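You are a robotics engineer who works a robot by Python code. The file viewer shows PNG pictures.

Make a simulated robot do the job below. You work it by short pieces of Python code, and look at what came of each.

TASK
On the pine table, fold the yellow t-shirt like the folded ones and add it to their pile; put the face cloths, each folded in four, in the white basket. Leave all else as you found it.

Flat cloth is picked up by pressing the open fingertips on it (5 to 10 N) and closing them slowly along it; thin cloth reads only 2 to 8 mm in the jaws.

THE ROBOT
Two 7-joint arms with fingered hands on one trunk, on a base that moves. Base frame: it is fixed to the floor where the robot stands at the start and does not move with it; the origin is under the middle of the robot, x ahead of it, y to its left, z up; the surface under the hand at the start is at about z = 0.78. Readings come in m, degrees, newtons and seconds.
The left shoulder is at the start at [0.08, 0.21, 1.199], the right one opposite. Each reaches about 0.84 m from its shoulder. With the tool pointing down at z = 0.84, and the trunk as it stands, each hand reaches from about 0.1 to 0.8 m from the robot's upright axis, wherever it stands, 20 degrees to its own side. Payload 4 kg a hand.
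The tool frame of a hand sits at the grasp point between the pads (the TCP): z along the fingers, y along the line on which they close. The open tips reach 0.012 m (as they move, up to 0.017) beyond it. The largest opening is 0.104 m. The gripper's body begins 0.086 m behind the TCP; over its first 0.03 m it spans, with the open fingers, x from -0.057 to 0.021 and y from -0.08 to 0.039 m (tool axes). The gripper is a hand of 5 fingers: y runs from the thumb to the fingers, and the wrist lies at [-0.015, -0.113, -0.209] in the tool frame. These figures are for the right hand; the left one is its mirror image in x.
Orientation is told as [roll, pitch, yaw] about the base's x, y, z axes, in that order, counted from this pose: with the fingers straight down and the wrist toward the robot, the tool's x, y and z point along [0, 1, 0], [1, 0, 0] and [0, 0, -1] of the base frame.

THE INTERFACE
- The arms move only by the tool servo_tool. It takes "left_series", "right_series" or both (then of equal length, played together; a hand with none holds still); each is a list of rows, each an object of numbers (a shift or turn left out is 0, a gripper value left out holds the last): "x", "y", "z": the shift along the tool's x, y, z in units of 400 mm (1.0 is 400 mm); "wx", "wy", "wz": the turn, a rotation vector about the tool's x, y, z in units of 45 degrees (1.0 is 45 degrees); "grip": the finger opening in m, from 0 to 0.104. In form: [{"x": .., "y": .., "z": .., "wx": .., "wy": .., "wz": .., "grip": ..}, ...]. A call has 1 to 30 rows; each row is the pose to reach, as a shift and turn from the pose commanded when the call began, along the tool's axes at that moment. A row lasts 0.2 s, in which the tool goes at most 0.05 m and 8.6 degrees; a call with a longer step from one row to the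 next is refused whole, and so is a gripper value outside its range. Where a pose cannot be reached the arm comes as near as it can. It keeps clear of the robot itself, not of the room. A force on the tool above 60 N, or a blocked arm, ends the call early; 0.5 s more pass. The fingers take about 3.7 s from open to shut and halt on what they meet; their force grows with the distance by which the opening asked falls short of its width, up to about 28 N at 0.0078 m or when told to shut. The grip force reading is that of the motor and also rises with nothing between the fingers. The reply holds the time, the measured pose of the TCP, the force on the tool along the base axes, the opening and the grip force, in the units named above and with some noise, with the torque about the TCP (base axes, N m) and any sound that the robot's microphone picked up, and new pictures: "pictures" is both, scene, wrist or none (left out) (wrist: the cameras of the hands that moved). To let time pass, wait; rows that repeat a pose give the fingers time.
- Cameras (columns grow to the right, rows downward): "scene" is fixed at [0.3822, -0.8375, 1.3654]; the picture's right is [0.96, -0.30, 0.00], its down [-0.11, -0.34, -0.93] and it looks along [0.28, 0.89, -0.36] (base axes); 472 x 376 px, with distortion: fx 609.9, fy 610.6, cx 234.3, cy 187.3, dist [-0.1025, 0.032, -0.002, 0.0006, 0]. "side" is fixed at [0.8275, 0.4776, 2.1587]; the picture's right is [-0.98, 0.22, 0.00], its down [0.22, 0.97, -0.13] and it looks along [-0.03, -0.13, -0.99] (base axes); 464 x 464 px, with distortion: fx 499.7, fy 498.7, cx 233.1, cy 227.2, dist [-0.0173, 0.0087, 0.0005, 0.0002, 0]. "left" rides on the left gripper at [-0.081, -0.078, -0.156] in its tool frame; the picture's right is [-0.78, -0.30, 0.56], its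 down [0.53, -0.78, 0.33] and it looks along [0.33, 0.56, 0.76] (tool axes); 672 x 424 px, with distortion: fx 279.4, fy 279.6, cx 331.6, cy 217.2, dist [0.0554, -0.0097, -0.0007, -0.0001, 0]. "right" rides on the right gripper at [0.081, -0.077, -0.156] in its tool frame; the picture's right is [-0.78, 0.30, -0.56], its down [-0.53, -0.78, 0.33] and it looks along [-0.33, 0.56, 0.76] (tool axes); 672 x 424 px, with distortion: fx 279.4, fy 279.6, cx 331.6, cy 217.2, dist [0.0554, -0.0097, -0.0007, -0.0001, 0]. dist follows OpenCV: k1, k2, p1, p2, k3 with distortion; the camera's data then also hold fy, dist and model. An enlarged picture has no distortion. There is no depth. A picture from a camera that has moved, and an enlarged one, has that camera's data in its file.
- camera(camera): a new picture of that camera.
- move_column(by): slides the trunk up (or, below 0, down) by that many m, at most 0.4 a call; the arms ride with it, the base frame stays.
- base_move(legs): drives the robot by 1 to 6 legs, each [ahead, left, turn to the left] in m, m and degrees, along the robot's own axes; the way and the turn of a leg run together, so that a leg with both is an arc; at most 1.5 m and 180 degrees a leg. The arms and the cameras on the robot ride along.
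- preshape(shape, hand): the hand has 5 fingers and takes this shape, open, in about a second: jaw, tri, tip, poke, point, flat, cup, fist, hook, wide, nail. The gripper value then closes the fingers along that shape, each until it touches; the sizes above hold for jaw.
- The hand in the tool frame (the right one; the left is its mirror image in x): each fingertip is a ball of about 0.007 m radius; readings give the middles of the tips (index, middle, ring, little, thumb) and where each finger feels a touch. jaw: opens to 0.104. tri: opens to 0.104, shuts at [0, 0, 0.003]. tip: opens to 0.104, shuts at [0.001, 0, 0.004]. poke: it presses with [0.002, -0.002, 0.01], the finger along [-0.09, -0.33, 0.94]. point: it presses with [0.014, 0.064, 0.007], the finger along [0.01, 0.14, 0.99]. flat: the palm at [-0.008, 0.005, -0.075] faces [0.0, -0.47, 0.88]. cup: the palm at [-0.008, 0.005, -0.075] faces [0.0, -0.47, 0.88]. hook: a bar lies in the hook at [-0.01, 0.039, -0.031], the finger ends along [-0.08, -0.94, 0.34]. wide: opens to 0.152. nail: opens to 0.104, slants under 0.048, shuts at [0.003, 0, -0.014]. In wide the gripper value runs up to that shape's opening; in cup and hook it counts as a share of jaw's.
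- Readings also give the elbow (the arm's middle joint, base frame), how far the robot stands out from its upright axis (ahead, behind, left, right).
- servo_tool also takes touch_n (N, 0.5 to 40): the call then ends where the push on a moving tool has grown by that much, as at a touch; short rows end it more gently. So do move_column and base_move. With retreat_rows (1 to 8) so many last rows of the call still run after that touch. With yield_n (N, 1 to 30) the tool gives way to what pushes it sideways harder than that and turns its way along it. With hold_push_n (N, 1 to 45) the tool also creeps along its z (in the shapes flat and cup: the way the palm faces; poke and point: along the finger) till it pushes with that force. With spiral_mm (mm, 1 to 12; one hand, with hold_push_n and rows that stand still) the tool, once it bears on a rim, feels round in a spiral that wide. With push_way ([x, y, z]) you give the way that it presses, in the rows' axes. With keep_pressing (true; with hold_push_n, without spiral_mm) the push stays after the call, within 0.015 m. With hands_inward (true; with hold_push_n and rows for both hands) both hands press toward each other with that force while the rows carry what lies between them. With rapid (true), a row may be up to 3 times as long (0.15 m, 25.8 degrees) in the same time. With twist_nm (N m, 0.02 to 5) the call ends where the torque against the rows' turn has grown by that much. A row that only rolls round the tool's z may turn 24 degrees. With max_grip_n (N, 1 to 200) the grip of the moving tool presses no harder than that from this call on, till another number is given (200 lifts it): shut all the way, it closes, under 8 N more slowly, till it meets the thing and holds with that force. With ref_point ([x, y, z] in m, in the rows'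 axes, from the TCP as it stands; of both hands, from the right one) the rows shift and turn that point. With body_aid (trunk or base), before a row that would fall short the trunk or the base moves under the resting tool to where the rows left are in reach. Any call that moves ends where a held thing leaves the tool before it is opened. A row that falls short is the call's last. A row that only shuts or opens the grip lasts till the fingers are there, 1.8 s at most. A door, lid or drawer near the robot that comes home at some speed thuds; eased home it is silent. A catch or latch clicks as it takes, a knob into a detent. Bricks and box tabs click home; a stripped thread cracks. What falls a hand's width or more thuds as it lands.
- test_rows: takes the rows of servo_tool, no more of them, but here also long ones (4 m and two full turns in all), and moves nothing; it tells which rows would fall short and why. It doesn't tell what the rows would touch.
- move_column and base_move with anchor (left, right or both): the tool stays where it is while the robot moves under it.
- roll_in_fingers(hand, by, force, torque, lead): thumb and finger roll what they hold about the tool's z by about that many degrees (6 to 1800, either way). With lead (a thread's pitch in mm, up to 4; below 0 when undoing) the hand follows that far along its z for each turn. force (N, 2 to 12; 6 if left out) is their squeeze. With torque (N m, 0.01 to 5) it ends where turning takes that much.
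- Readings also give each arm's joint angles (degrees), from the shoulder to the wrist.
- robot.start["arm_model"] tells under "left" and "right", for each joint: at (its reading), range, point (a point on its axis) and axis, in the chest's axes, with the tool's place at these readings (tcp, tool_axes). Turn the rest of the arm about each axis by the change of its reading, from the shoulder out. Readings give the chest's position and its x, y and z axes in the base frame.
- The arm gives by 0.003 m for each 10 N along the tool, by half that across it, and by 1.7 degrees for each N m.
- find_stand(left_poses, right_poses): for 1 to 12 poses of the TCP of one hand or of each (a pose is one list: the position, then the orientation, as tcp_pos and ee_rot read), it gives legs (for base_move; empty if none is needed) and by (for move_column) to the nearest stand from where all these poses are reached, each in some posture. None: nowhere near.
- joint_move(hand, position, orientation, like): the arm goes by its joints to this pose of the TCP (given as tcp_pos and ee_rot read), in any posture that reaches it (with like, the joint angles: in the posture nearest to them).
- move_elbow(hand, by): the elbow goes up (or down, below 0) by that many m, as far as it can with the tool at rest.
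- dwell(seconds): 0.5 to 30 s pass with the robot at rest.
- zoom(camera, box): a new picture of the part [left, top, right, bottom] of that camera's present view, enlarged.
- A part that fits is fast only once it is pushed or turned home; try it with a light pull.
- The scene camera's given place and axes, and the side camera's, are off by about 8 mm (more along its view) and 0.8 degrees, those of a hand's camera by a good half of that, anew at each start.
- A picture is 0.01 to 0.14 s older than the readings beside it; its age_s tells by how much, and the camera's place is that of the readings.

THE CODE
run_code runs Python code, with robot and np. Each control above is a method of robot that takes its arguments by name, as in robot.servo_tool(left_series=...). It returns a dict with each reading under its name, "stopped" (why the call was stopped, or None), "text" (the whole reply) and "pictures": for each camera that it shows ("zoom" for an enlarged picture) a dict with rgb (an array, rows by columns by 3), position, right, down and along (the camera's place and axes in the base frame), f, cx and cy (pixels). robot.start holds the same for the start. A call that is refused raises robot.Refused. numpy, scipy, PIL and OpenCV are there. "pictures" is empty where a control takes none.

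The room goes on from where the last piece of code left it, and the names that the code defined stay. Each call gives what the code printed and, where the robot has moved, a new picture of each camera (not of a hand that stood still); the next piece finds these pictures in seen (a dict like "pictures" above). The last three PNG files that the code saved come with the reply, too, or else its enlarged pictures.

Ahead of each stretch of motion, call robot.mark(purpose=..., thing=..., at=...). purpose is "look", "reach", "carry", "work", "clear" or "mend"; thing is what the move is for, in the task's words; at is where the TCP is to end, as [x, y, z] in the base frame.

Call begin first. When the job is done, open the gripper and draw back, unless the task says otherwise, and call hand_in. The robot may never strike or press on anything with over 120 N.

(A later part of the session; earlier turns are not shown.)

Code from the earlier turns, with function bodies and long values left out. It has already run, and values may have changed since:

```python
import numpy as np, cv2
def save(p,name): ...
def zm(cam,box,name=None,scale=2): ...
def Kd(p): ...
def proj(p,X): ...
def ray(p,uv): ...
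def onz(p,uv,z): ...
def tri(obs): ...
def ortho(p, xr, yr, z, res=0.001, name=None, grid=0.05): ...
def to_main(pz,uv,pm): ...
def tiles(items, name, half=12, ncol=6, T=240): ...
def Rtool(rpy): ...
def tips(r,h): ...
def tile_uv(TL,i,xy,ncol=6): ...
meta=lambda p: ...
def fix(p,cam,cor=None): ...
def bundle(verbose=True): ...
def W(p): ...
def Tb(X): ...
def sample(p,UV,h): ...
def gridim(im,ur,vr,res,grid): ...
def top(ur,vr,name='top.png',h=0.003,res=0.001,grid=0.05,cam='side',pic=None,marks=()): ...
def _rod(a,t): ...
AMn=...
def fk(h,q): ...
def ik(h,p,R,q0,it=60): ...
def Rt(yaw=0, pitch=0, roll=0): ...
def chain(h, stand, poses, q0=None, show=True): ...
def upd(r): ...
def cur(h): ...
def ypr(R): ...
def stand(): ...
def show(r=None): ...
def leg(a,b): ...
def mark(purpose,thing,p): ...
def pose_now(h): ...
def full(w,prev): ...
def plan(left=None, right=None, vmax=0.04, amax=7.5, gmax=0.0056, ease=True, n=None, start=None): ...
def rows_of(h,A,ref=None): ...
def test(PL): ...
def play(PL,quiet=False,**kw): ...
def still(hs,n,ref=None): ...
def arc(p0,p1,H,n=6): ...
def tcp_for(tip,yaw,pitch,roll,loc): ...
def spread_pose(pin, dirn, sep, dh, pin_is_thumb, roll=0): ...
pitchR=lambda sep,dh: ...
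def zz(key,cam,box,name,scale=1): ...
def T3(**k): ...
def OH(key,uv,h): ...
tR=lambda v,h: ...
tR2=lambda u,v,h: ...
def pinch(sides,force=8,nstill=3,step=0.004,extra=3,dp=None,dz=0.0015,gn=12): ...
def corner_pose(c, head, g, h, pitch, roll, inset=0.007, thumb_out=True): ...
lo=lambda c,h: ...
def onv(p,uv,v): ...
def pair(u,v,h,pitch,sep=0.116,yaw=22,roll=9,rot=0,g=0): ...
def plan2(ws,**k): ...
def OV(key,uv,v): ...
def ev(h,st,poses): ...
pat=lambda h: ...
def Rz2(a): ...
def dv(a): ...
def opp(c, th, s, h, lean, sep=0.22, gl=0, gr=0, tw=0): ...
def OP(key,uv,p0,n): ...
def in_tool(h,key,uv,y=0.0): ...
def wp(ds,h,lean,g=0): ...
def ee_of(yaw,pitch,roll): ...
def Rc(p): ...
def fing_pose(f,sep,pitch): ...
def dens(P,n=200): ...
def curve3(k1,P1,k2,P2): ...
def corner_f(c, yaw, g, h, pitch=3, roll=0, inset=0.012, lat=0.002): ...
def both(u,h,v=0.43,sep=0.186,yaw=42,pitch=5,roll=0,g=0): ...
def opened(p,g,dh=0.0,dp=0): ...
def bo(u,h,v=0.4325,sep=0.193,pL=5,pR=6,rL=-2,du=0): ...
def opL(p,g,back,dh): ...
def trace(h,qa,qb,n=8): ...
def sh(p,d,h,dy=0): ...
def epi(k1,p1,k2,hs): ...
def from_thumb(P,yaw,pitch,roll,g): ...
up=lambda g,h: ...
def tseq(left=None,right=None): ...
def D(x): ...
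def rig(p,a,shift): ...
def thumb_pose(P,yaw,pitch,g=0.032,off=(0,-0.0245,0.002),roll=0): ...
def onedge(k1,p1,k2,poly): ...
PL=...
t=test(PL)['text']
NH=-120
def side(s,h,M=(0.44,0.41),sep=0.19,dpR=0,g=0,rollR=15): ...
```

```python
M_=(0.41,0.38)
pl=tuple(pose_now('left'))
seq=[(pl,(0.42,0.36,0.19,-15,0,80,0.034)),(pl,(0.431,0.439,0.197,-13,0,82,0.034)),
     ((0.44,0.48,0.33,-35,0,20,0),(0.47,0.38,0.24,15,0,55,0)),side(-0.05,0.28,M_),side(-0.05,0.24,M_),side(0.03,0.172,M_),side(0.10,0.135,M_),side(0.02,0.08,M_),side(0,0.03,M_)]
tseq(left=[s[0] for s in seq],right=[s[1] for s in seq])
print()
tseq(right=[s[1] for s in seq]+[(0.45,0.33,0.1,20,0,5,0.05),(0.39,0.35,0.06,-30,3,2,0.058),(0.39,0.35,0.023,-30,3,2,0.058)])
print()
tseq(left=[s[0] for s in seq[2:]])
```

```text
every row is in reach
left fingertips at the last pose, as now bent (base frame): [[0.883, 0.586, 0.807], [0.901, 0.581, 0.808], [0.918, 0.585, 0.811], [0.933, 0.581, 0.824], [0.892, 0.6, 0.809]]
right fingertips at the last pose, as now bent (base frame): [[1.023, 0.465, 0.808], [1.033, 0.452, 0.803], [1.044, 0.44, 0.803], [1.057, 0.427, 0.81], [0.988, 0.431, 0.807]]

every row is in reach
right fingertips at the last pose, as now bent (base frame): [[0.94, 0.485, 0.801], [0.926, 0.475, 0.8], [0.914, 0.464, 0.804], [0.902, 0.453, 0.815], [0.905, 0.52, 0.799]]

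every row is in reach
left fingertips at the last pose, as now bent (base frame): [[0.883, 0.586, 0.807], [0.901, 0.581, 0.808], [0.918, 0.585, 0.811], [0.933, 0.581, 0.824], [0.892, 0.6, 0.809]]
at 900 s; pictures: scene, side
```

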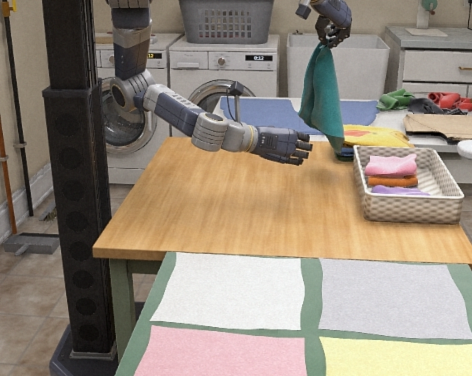

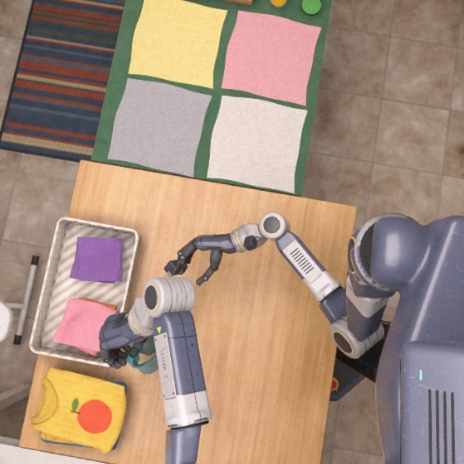

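```python
mark('reach','teal face cloth',(0.429,0.438,0.196))
PL=plan(right=[(0.414,0.36,0.19,-15,0,80,0.034),(0.429,0.438,0.196,-13,0,82,0.034)],vmax=0.03)
t=test(PL)['text']; assert 'every row' in t
r=play(PL)
zz('S','scene',[275,85,345,145],'s1.png',2)
zz('R','right',[190,140,450,380],'r1.png',2)
zz('L','left',[460,170,672,330],'l1.png',2)
```

```text
rows 8 | every row is in reach
right fingertips at the last pose, as now bent (base frame): [[1.012, 0.557, 0.982], [1.011, 0.555, 0.965], [1.008, 0.549, 0.95], [1.002, 0.537, 0.935], [0.971, 0.584, 0.976]]
stopped: None | t 901.6
left uvh [0.4897 0.45   0.3644] ypr [  1.7 -10.1  40.2] F [1.9 2.7 0. ] gap 0.0062 gf 11.8 q [-8.3, 107.5, -109.4, 68.9, 73.7, -100.6, 53.4] elb [0.32 0.6  0.62]
right uvh [0.4295 0.4389 0.1958] ypr [-13.   -0.3  81.8] F [0.8 0.9 1.6] gap 0.0339 gf 0.1 q [81.1, -37.2, -53.0, 93.9, 62.2, -60.3, -21.9] elb [0.   0.37 0.29]
  > right joints allow a turn about the tool's z of: [80.0, -50.0]
stand [-0.032  0.398  3.4    1.3  ]
at 902 s; pictures: scene, right, side, s1.png, r1.png, l1.png
```

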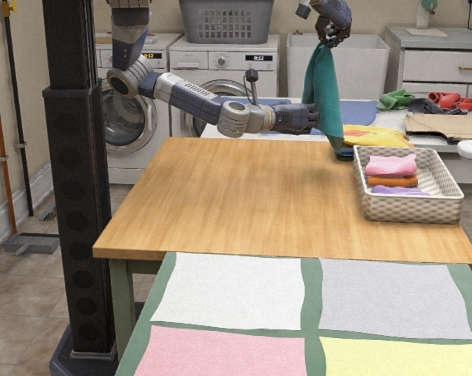

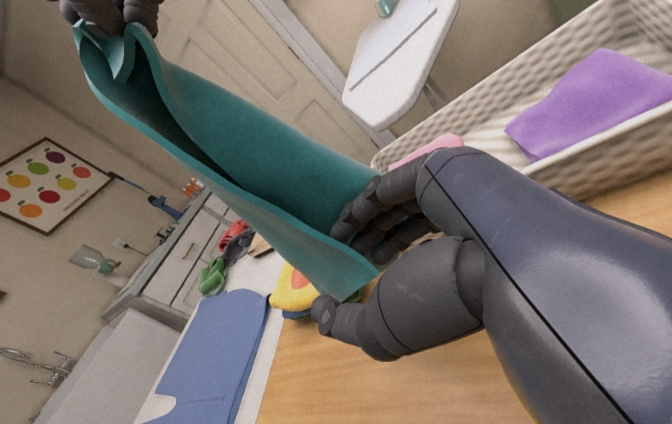

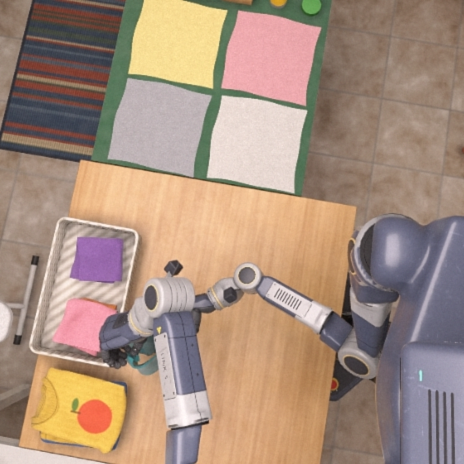

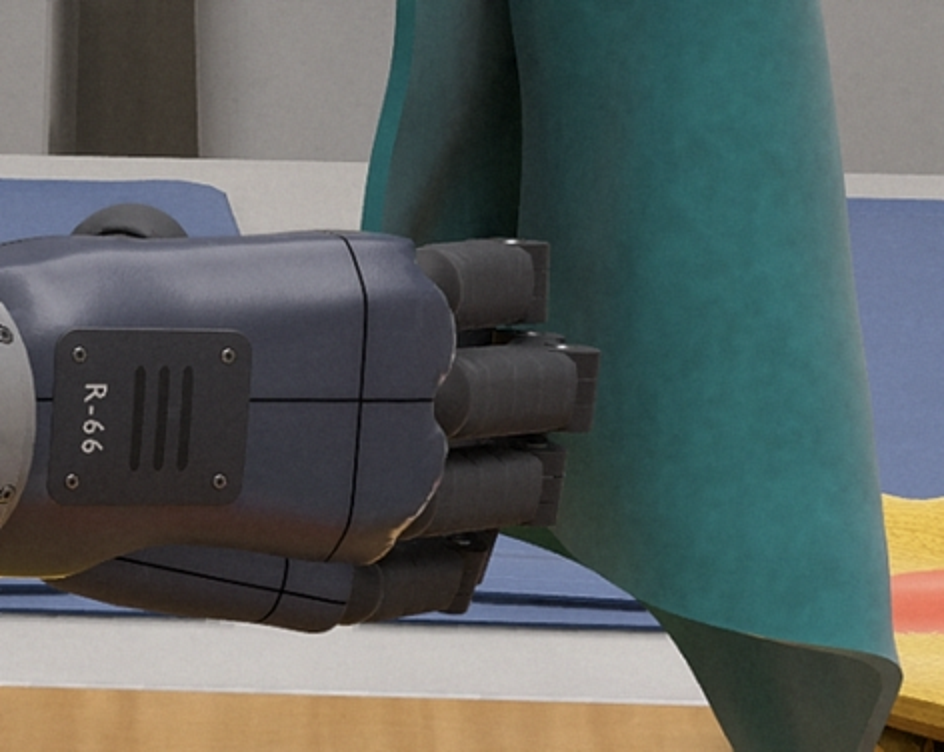

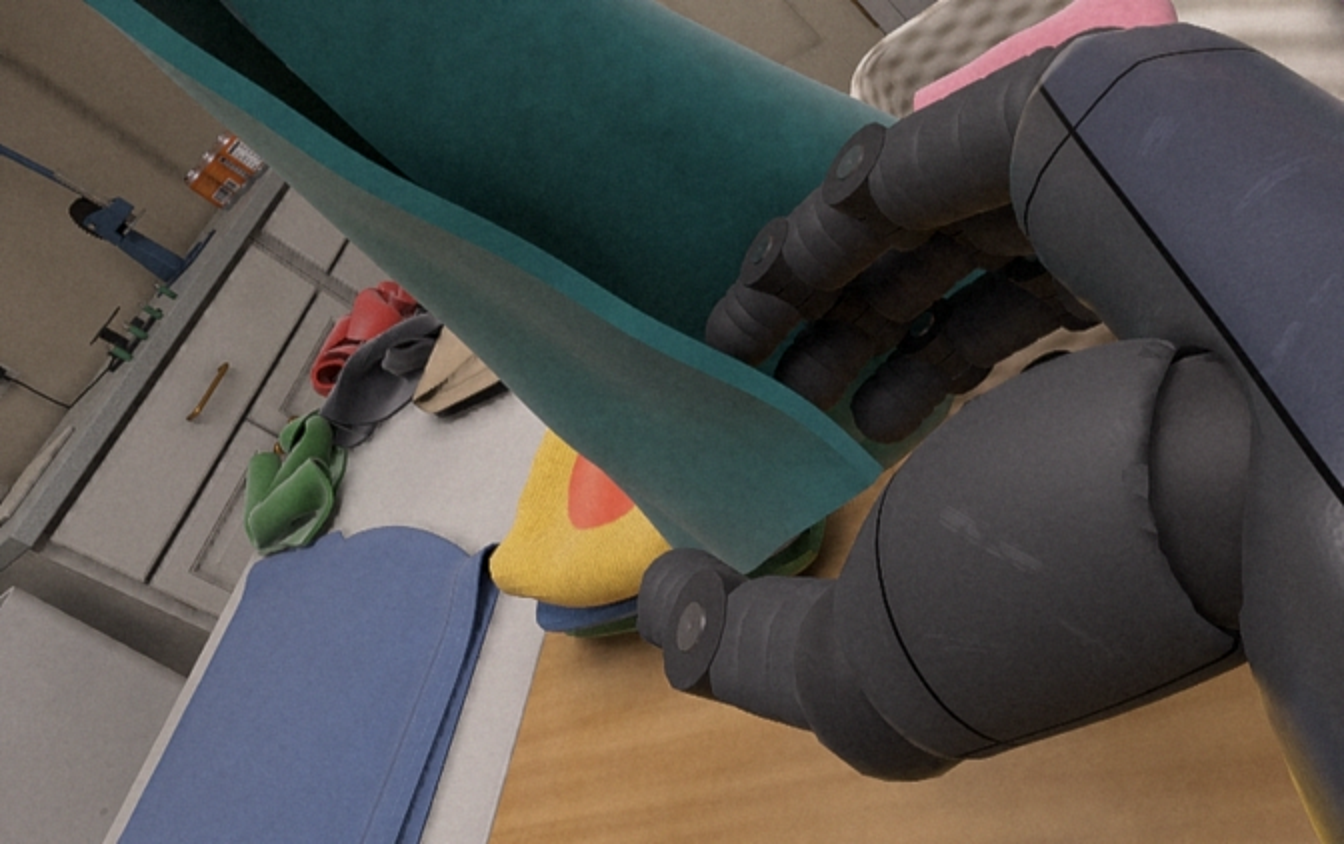

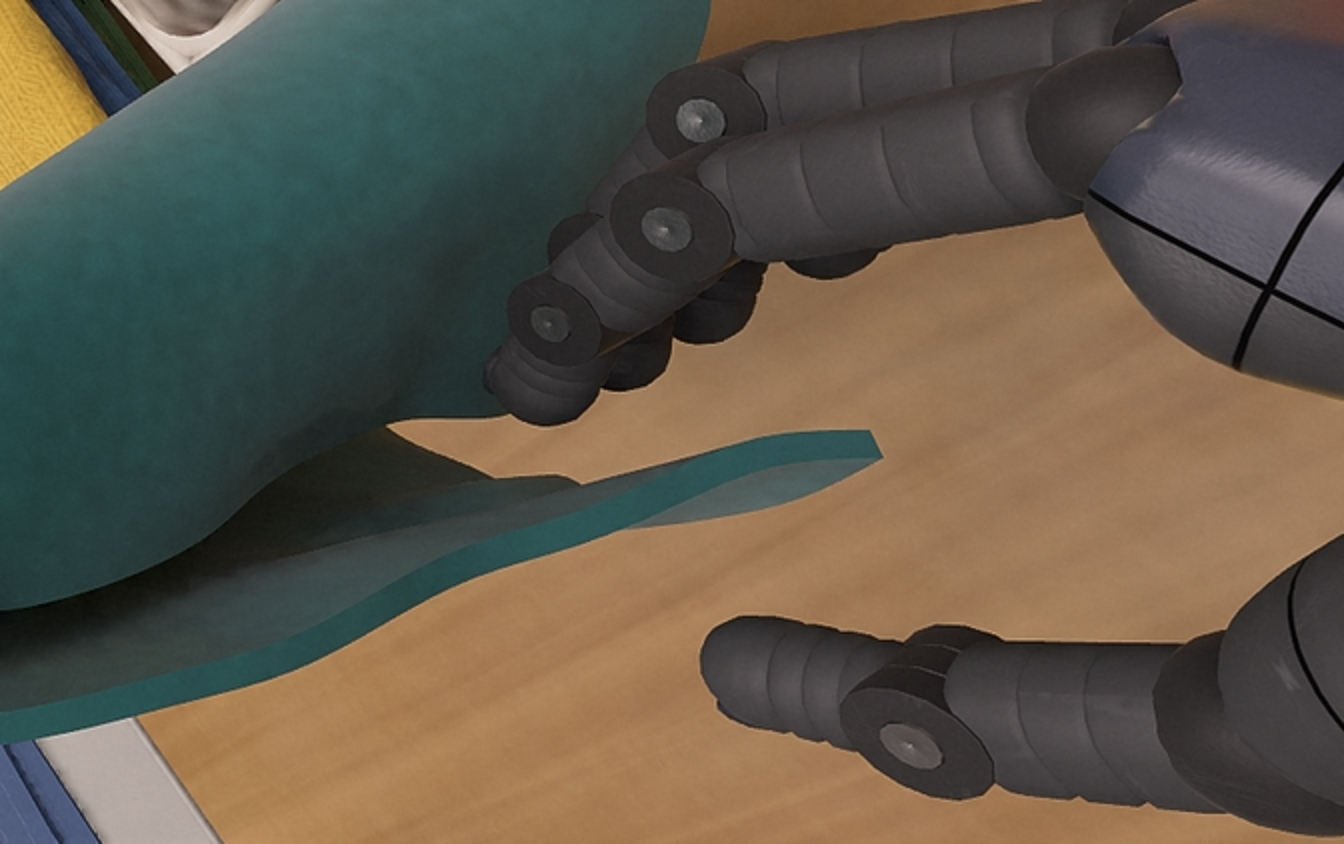

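```python
p=pose_now('right')
A=np.array([np.r_[p[:3]+np.array([0.0005,0.002,0.0])*min(i/5,1),p[3:6],max(0.034*(1-i/7),0)] for i in range(1,10)])
r=play({'right':A},max_grip_n=12)
zz('R','right',[190,140,450,380],'r1.png',2)
zz('L','left',[460,170,672,330],'l1.png',2)
```

```text
stopped: None | t 905.7
left uvh [0.4897 0.45   0.3644] ypr [  1.7 -10.1  40.2] F [1.9 2.7 0. ] gap 0.0062 gf 12.6 q [-8.3, 107.5, -109.4, 68.9, 73.7, -100.6, 53.4] elb [0.32 0.6  0.62]
right uvh [0.4296 0.4409 0.1961] ypr [-13.   -0.3  81.8] F [0.1 1.2 1.3] gap 0.0061 gf 11.8 q [81.0, -37.4, -53.1, 93.9, 62.1, -59.9, -21.9] elb [0.   0.38 0.29]
  > left_mean force: [2.75, 1.82, 0.01]
  > right_mean force: [0.68, 1.15, 1.35]
  > right joints allow a turn about the tool's z of: [80.0, -50.0]
stand [-0.032  0.398  3.4    1.3  ]
at 906 s; pictures: scene, right, side, r1.png, l1.png
```

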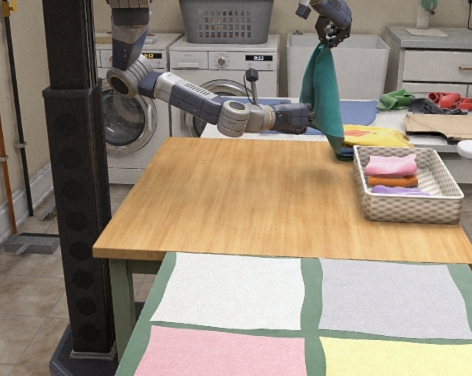

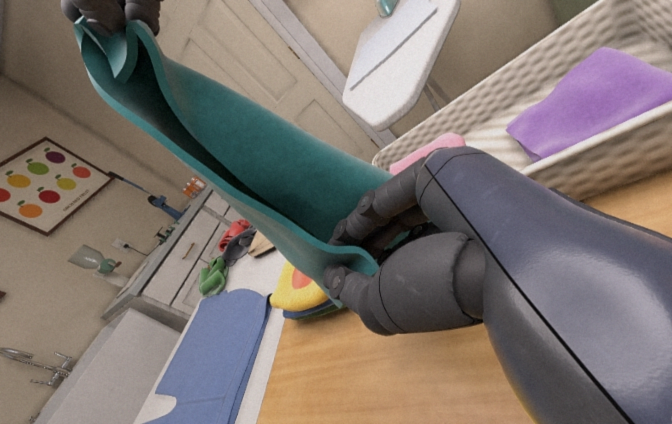

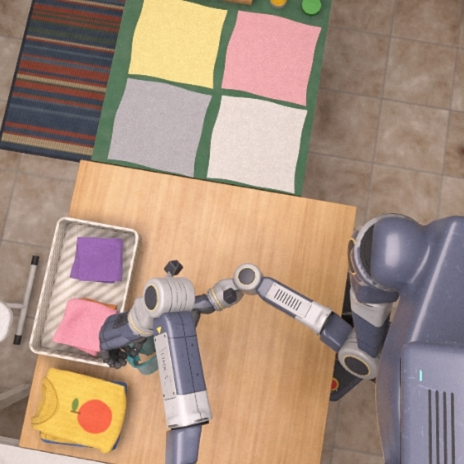

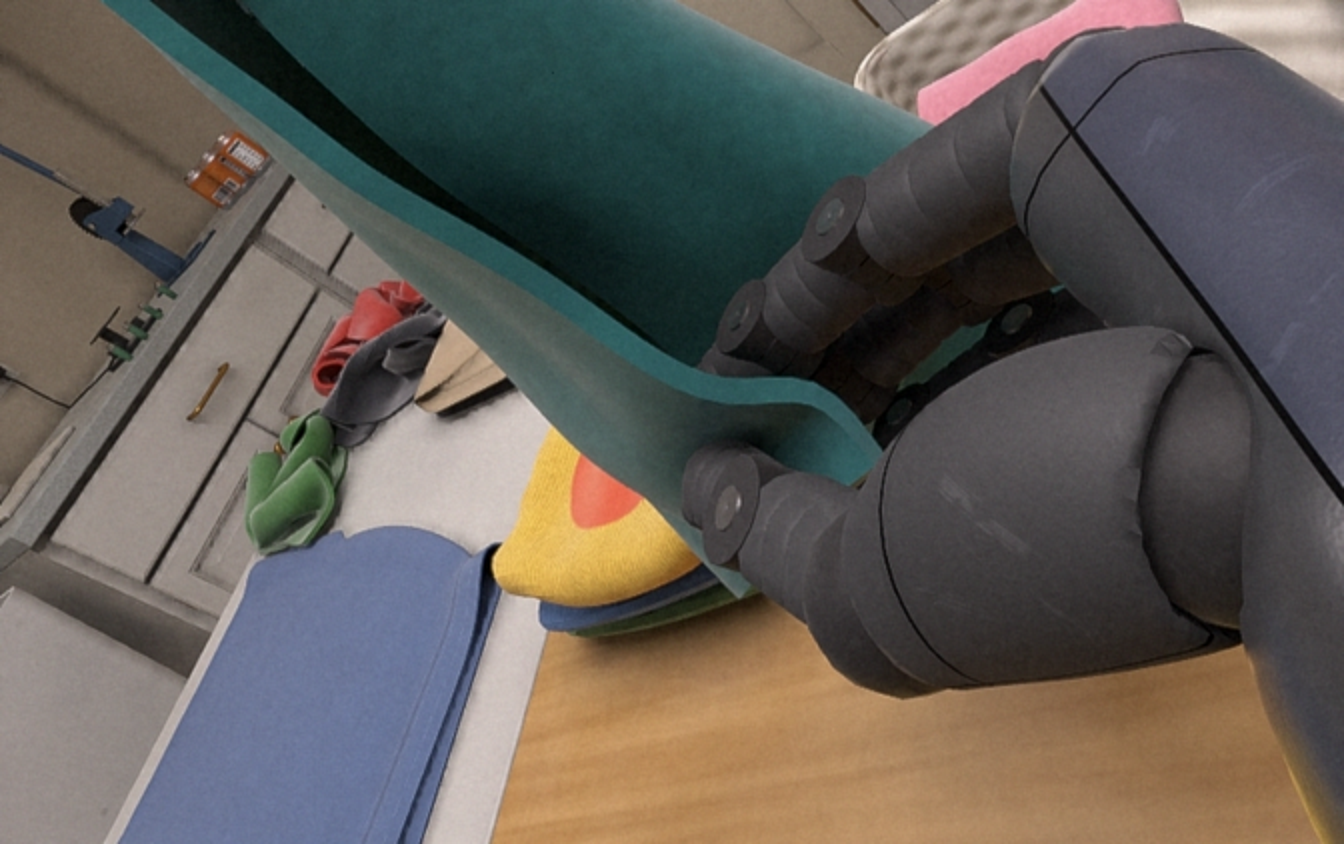

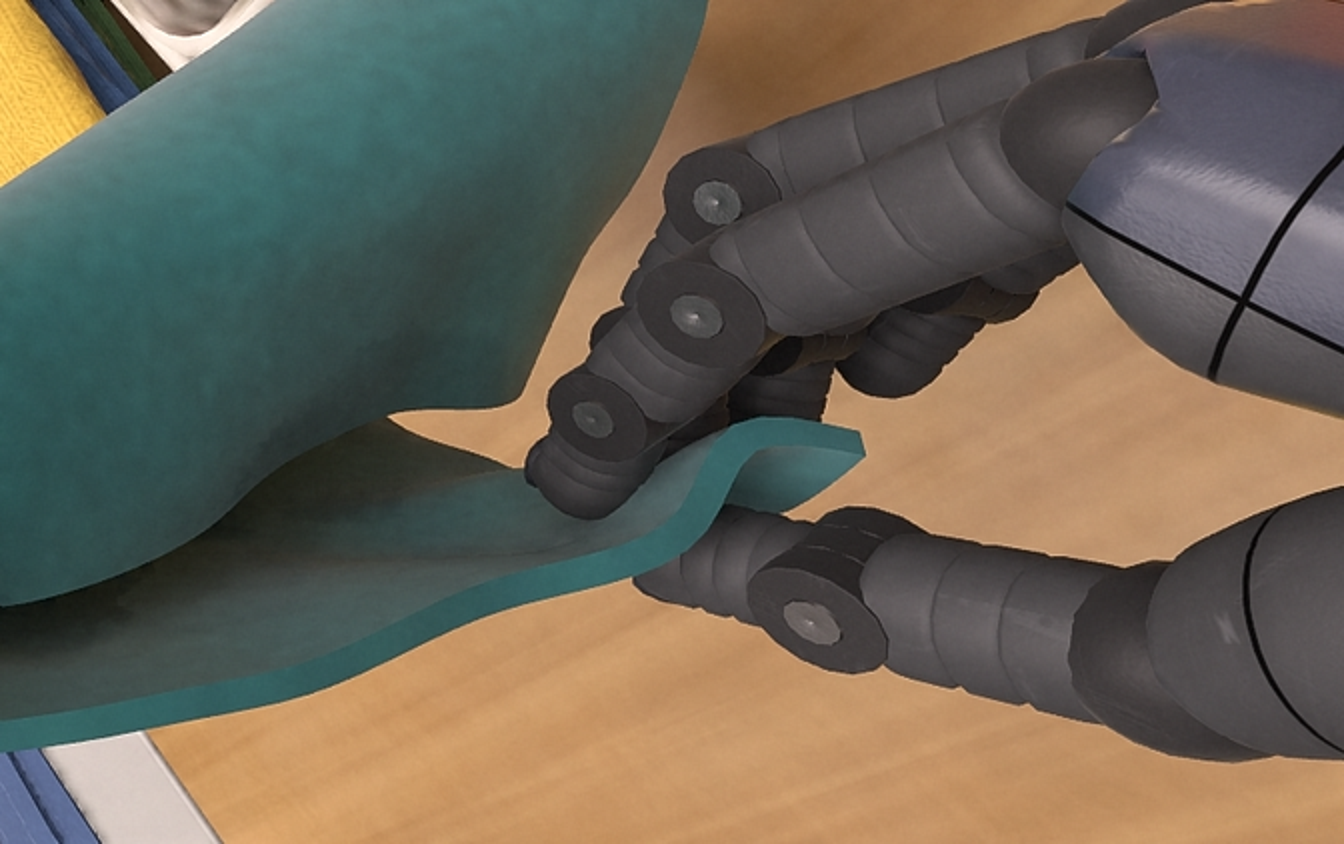

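```python
mark('mend','teal face cloth',(0.45,0.345,0.30))
ws=[((0.475,0.485,0.345,0,-4,22,0),(0.43,0.385,0.235,-10,0,62,0)),((0.46,0.515,0.305,-3,2,0,0),(0.45,0.345,0.30,-3,0,30,0))]
PL=plan2(ws,vmax=0.025,amax=6)
print(np.linalg.norm(PL['left'][:,:3]-PL['right'][:,:3],axis=1).round(3))
t=test(PL)['text']
tseq(left=[w[0] for w in ws]+[(0.46,0.51,0.23,-3,2,-45,0),(0.46,0.53,0.18,-3,2,-80,0.03)],right=[w[1] for w in ws]+[(0.45,0.38,0.355,0,0,10,0),(0.45,0.38,0.355,0,0,10,0)])
```

```text
[0.172 0.163 0.158 0.156 0.154 0.156 0.159 0.163 0.167 0.169 0.17 ]
rows 11 | every row is in reach
left fingertips at the last pose, as now bent (base frame): [[1.052, 0.615, 1.081], [1.061, 0.631, 1.082], [1.062, 0.648, 1.085], [1.071, 0.662, 1.098], [1.04, 0.627, 1.084]]
right fingertips at the last pose, as now bent (base frame): [[0.984, 0.474, 1.08], [0.977, 0.461, 1.072], [0.968, 0.448, 1.067], [0.961, 0.43, 1.069], [0.969, 0.475, 1.08]]
every row is in reach
left fingertips at the last pose, as now bent (base frame): [[1.058, 0.63, 0.967], [1.062, 0.633, 0.949], [1.059, 0.641, 0.934], [1.068, 0.654, 0.92], [1.046, 0.64, 0.961]]
right fingertips at the last pose, as now bent (base frame): [[0.997, 0.507, 1.132], [0.99, 0.491, 1.13], [0.981, 0.478, 1.13], [0.976, 0.461, 1.14], [0.982, 0.507, 1.134]]
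at 906 s; pictures: scene, side
```

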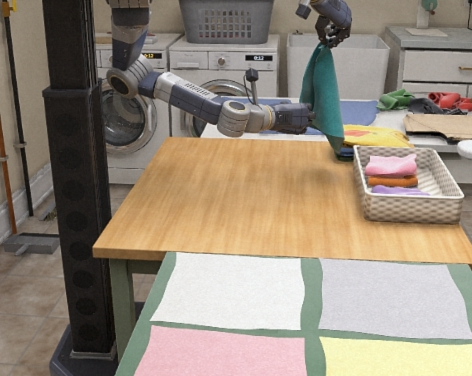

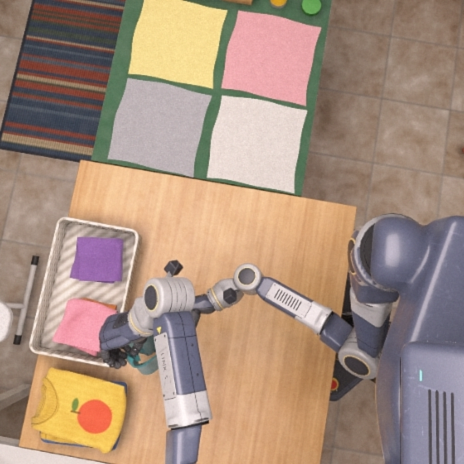

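```python
r=play(PL)
zz('S','scene',[250,40,390,200],'s1.png',2)
zz('R','right',[0,120,450,424],'r1.png',2)
zz('L','left',[222,100,672,424],'l1.png',2)
```

```text
stopped: None | t 909.1
left uvh [0.4595 0.5151 0.305 ] ypr [-2.7  1.9 -0.3] F [ 1.  -0.5  0.9] gap 0.0062 gf 12.4 q [37.1, 100.6, -99.5, 110.0, 57.8, -64.6, 78.6] elb [0.25 0.82 0.58]
right uvh [0.4498 0.3452 0.2998] ypr [-2.9  0.  30.2] F [-1.   2.3  2. ] gap 0.0045 gf 11.8 q [45.6, 39.2, -64.1, 117.7, 33.5, -82.0, 57.1] elb [0.18 0.05 0.28]
  > left joints allow a turn about the tool's z of: [210.0, -120.0]
  > right joints allow a turn about the tool's z of: [110.0, -220.0]
stand [-0.032  0.398  3.4    1.3  ]
at 910 s; pictures: scene, right, left, side, s1.png, r1.png, l1.png
```

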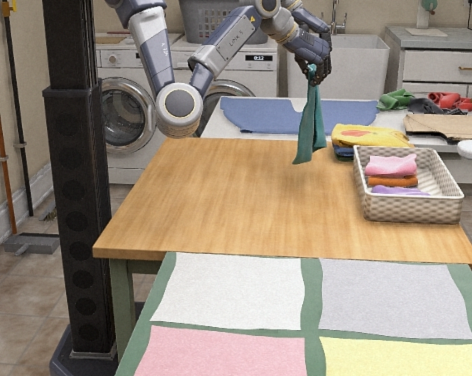

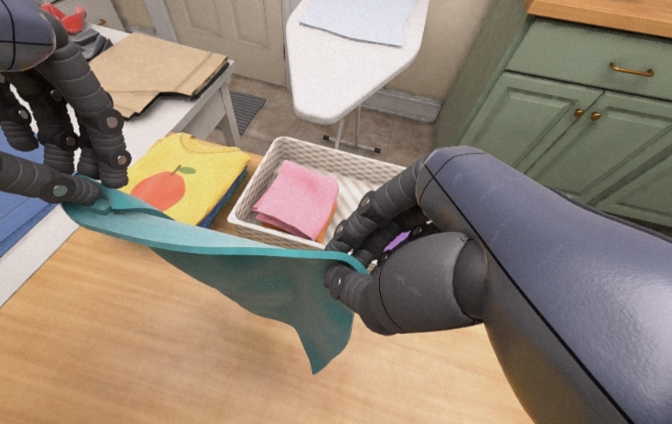

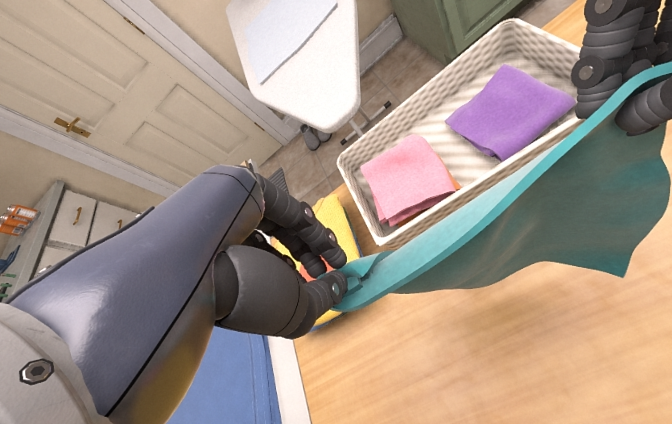

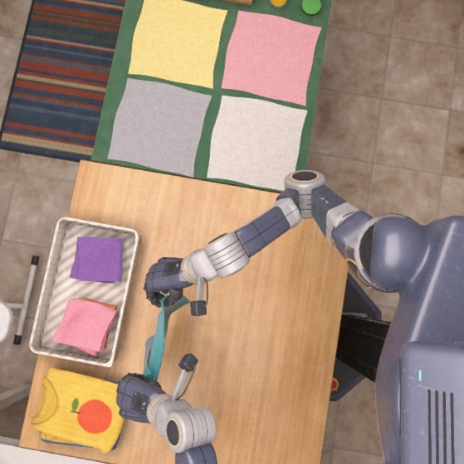

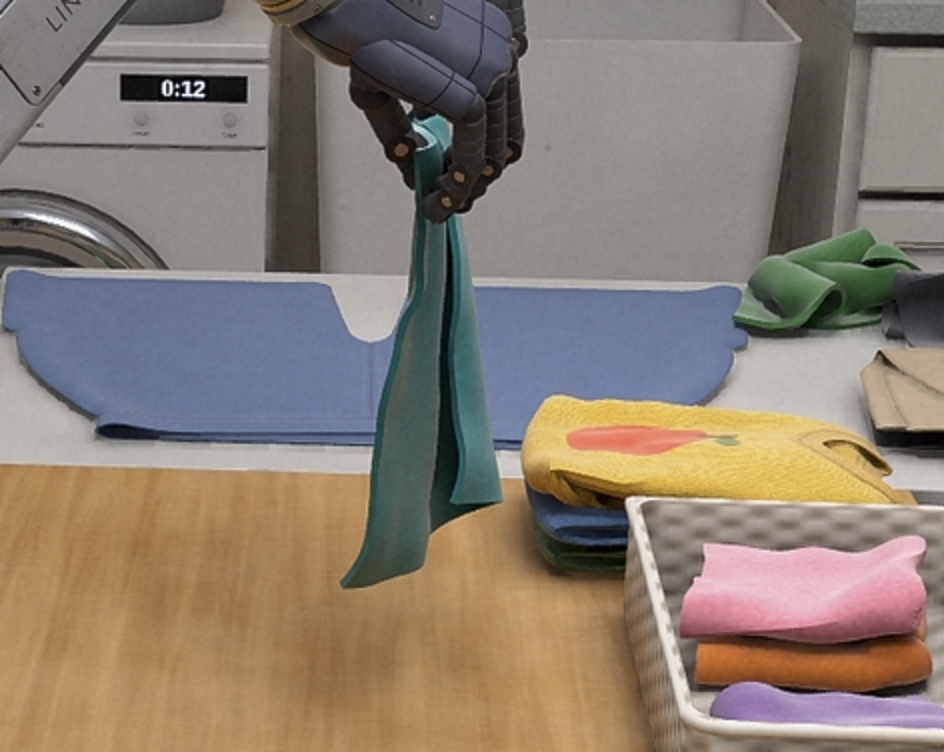

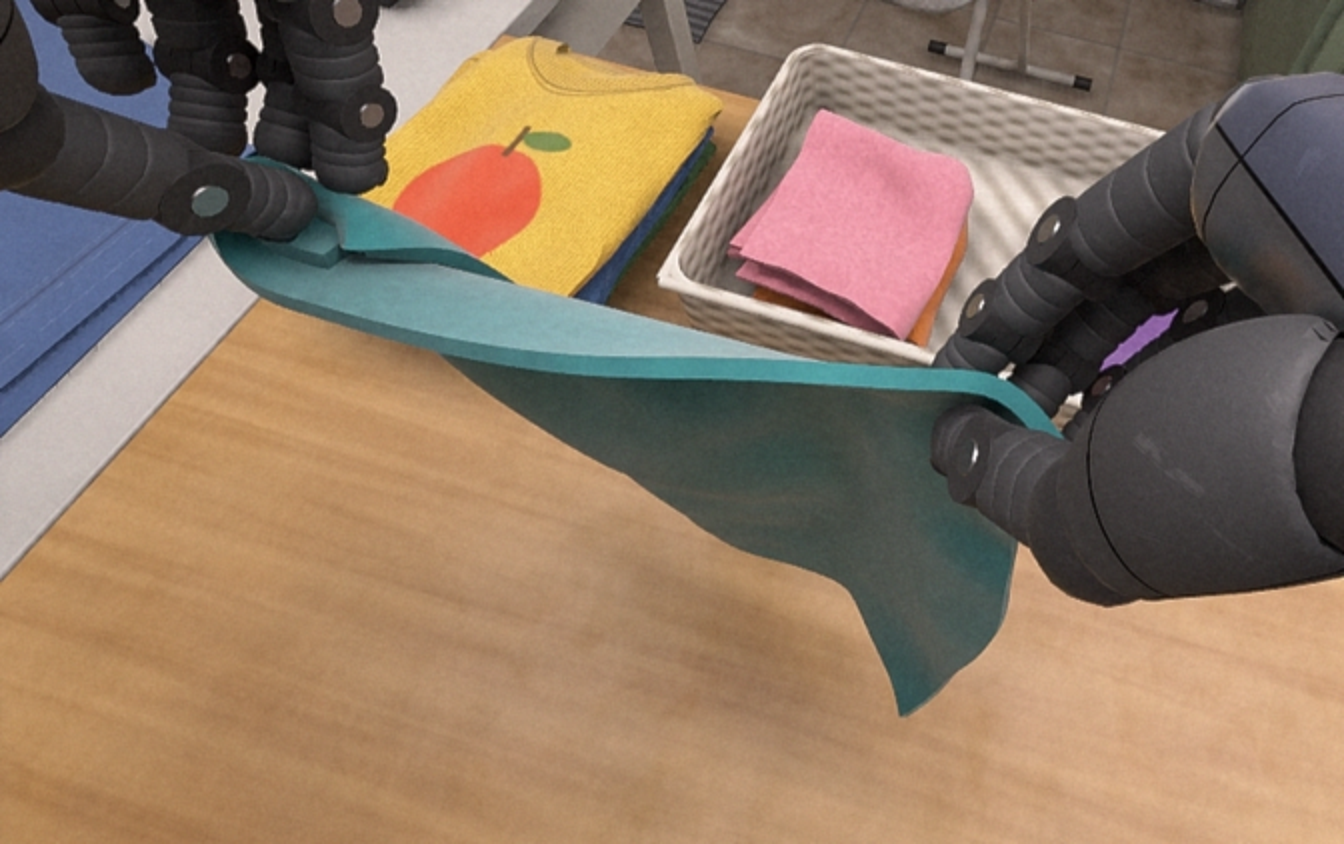

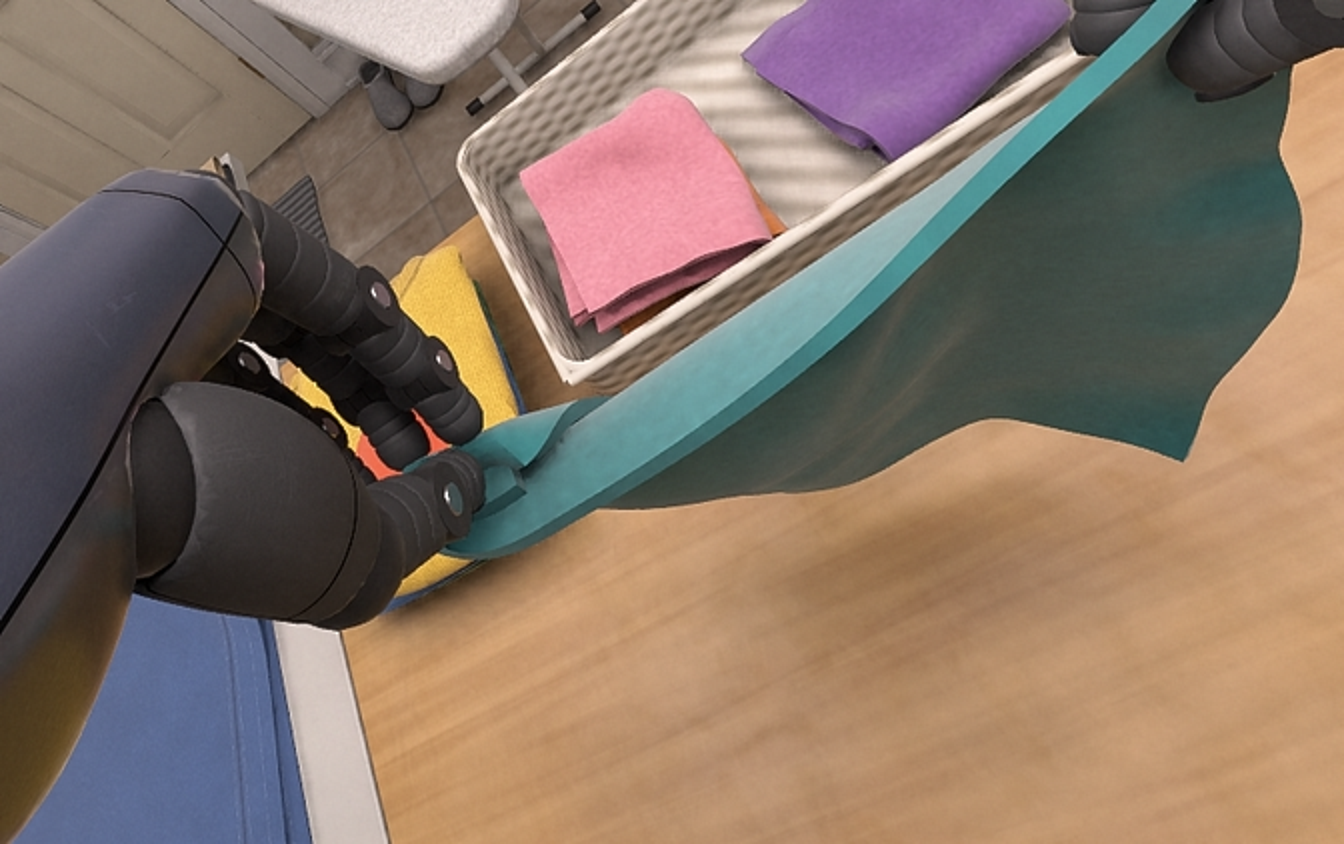

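```python
mark('mend','teal face cloth',(0.455,0.57,0.21))
Rr=(0.45,0.385,0.365,0,0,8,0)
ws=[((0.458,0.515,0.27,-3,2,-20,0),(0.45,0.365,0.34,-2,0,18,0)),((0.456,0.505,0.245,-3,2,-42,0),Rr),((0.456,0.512,0.243,-3,2,-50,0.028),Rr),((0.455,0.57,0.225,-3,1,-72,0.034),Rr)]
PL=plan2(ws,vmax=0.025,amax=6)
print(np.linalg.norm(PL['left'][:,:3]-PL['right'][:,:3],axis=1).round(3),PL['left'][:,6].round(3))
t=test(PL)['text']; assert 'every row' in t
r=play(PL)
zz('S','scene',[250,20,390,200],'s1.png',2)
zz('R','right',[0,120,450,424],'r1.png',2)
zz('L','left',[222,50,672,424],'l1.png',2)
```

```text
[0.167 0.164 0.164 0.166 0.167 0.167 0.169 0.17  0.171 0.172 0.172 0.174
 0.175 0.185 0.2   0.216 0.227 0.232] [0.    0.    0.    0.    0.    0.    0.    0.    0.006 0.011 0.016 0.022
 0.027 0.031 0.033 0.034 0.034 0.034]
rows 18 | every row is in reach
left fingertips at the last pose, as now bent (base frame): [[1.07, 0.668, 1.011], [1.074, 0.674, 0.994], [1.072, 0.683, 0.98], [1.082, 0.698, 0.969], [1.057, 0.679, 1.006]]
right fingertips at the last pose, as now bent (base frame): [[0.999, 0.511, 1.142], [0.992, 0.496, 1.141], [0.982, 0.482, 1.142], [0.977, 0.466, 1.151], [0.984, 0.511, 1.144]]
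stopped: None | t 915.4
left uvh [0.4555 0.5693 0.2253] ypr [ -3.    1.3 -71.8] F [ 0.6 -2.6  0. ] gap 0.0352 gf 0.0 q [76.1, 45.5, -93.8, 80.2, 126.4, -47.1, -12.8] elb [0.05 0.83 0.31]
right uvh [0.4493 0.3834 0.3652] ypr [-0.1  0.4  7.8] F [1.3 0.5 3.1] gap 0.0045 gf 11.9 q [19.8, 67.2, -59.3, 109.1, 37.3, -106.8, 67.1] elb [0.31 0.1  0.39]
  > left joints allow a turn about the tool's z of: [90.0, -160.0]
  > right joints allow a turn about the tool's z of: [110.0, -220.0]
stand [-0.032  0.398  3.4    1.3  ]
at 917 s; pictures: scene, right, left, side, s1.png, r1.png, l1.png
```

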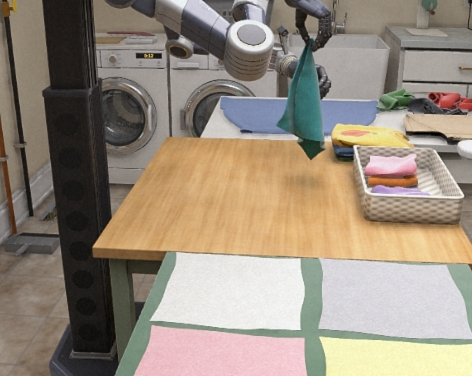

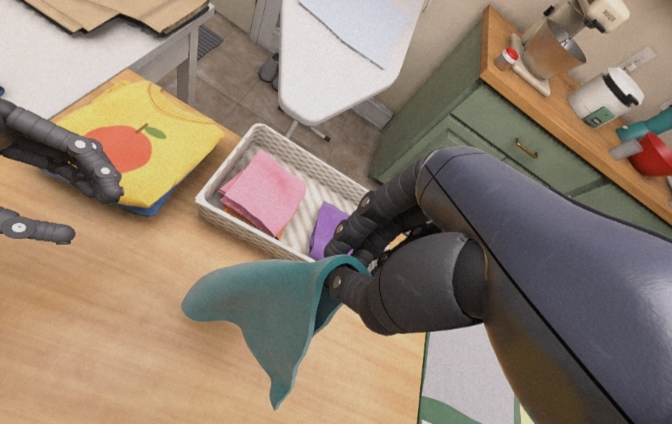

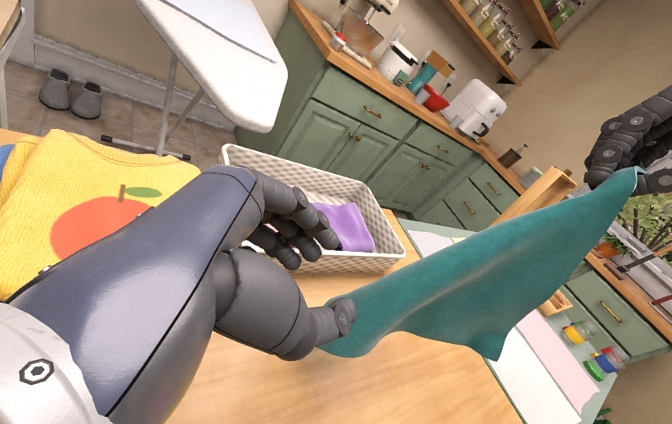

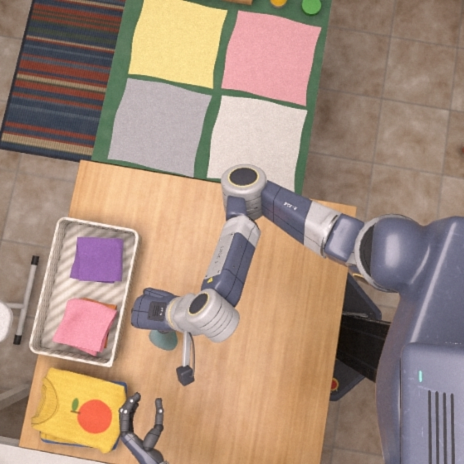

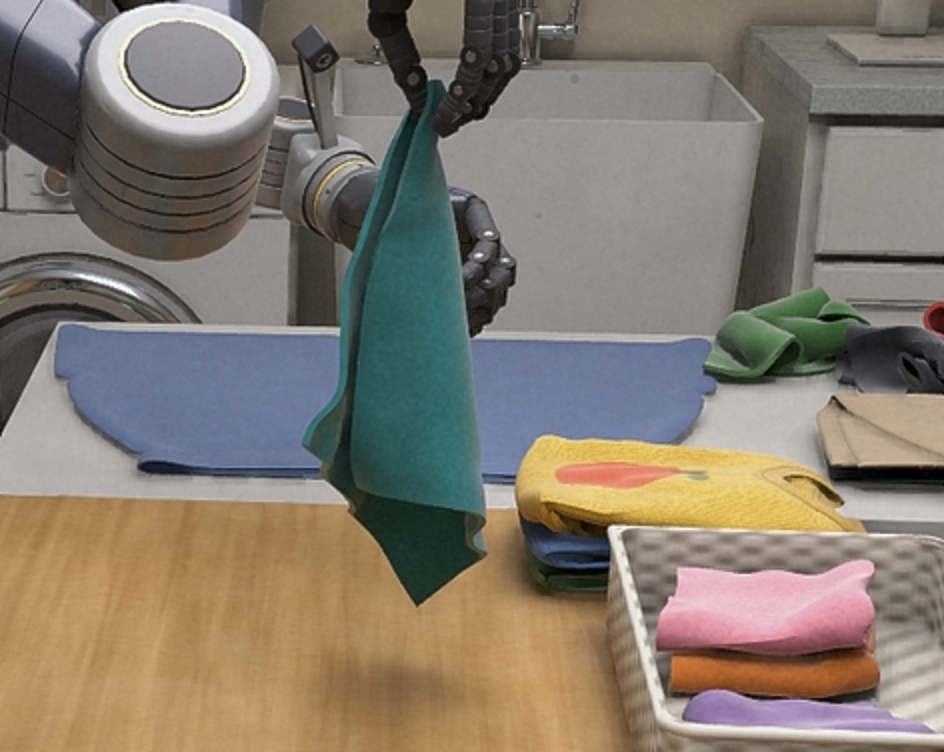

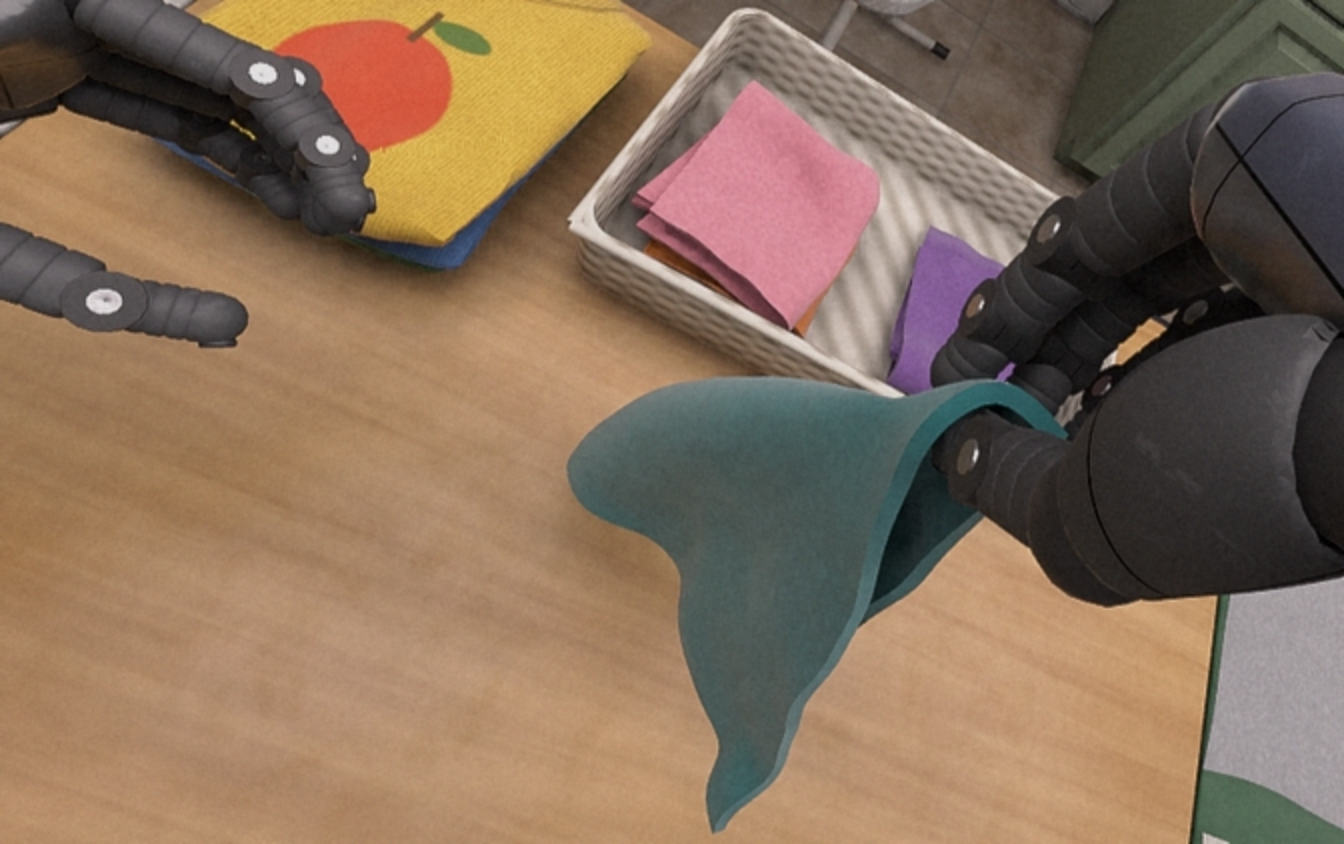

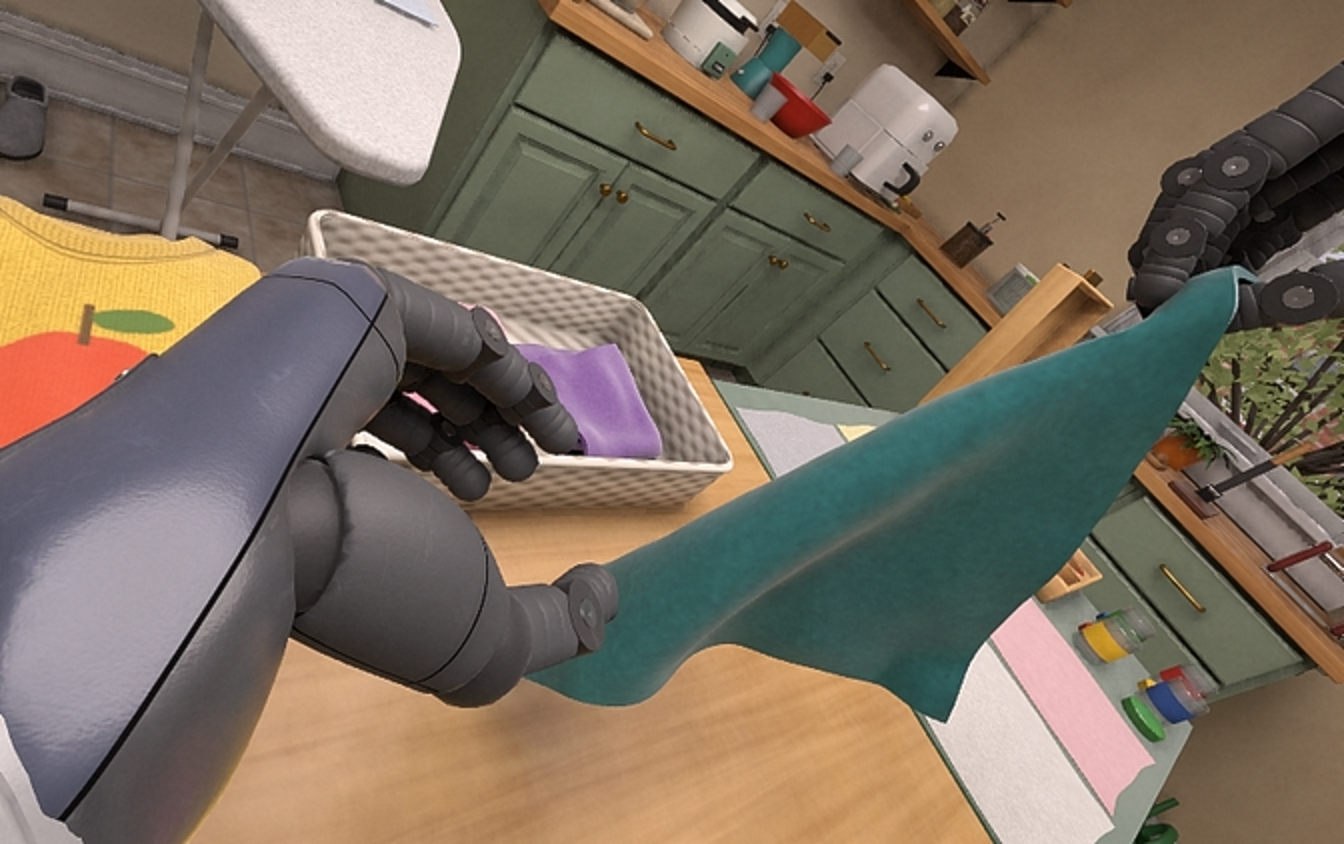

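```python
A_=T3(S=(304,443),R=(718,830),L=(947,720))
T3(S=(335,400),R=(780,765),L=(972,655))
T3(S=(323,462),R=(716,745),L=(890,686))
T3(R=(672,552),L=(735,645))
T3(S=(418,605),L=(524,675))
print({k:np.array(v).round(0).tolist() for k,v in AMn['left'].items() if k in('range','rng','lo','hi')}, AMn['left'].keys())
```

```text
[0.3656 0.3517 0.1814] [np.float64(0.0156), np.float64(0.0112), np.float64(0.0078)]
[0.3856 0.3474 0.2078] [np.float64(0.0127), np.float64(0.0075), np.float64(0.0078)]
[0.3841 0.3596 0.1681] [np.float64(0.0097), np.float64(0.0083), np.float64(0.0083)]
[0.4304 0.4099 0.1441] [np.float64(0.0059), np.float64(0.0059)]
[0.457  0.457  0.0391] [np.float64(0.0014), np.float64(0.0014)]
{'rng': [[-107.0, 107.0], [-66.0, 124.0], [-147.0, 147.0], [2.0, 147.0], [-164.0, 164.0], [-115.0, 115.0], [-172.0, 172.0]]} dict_keys(['at', 'rng', 'pt', 'ax', 'tcp', 'R'])
at 917 s; pictures: none, as the robot has not moved
```

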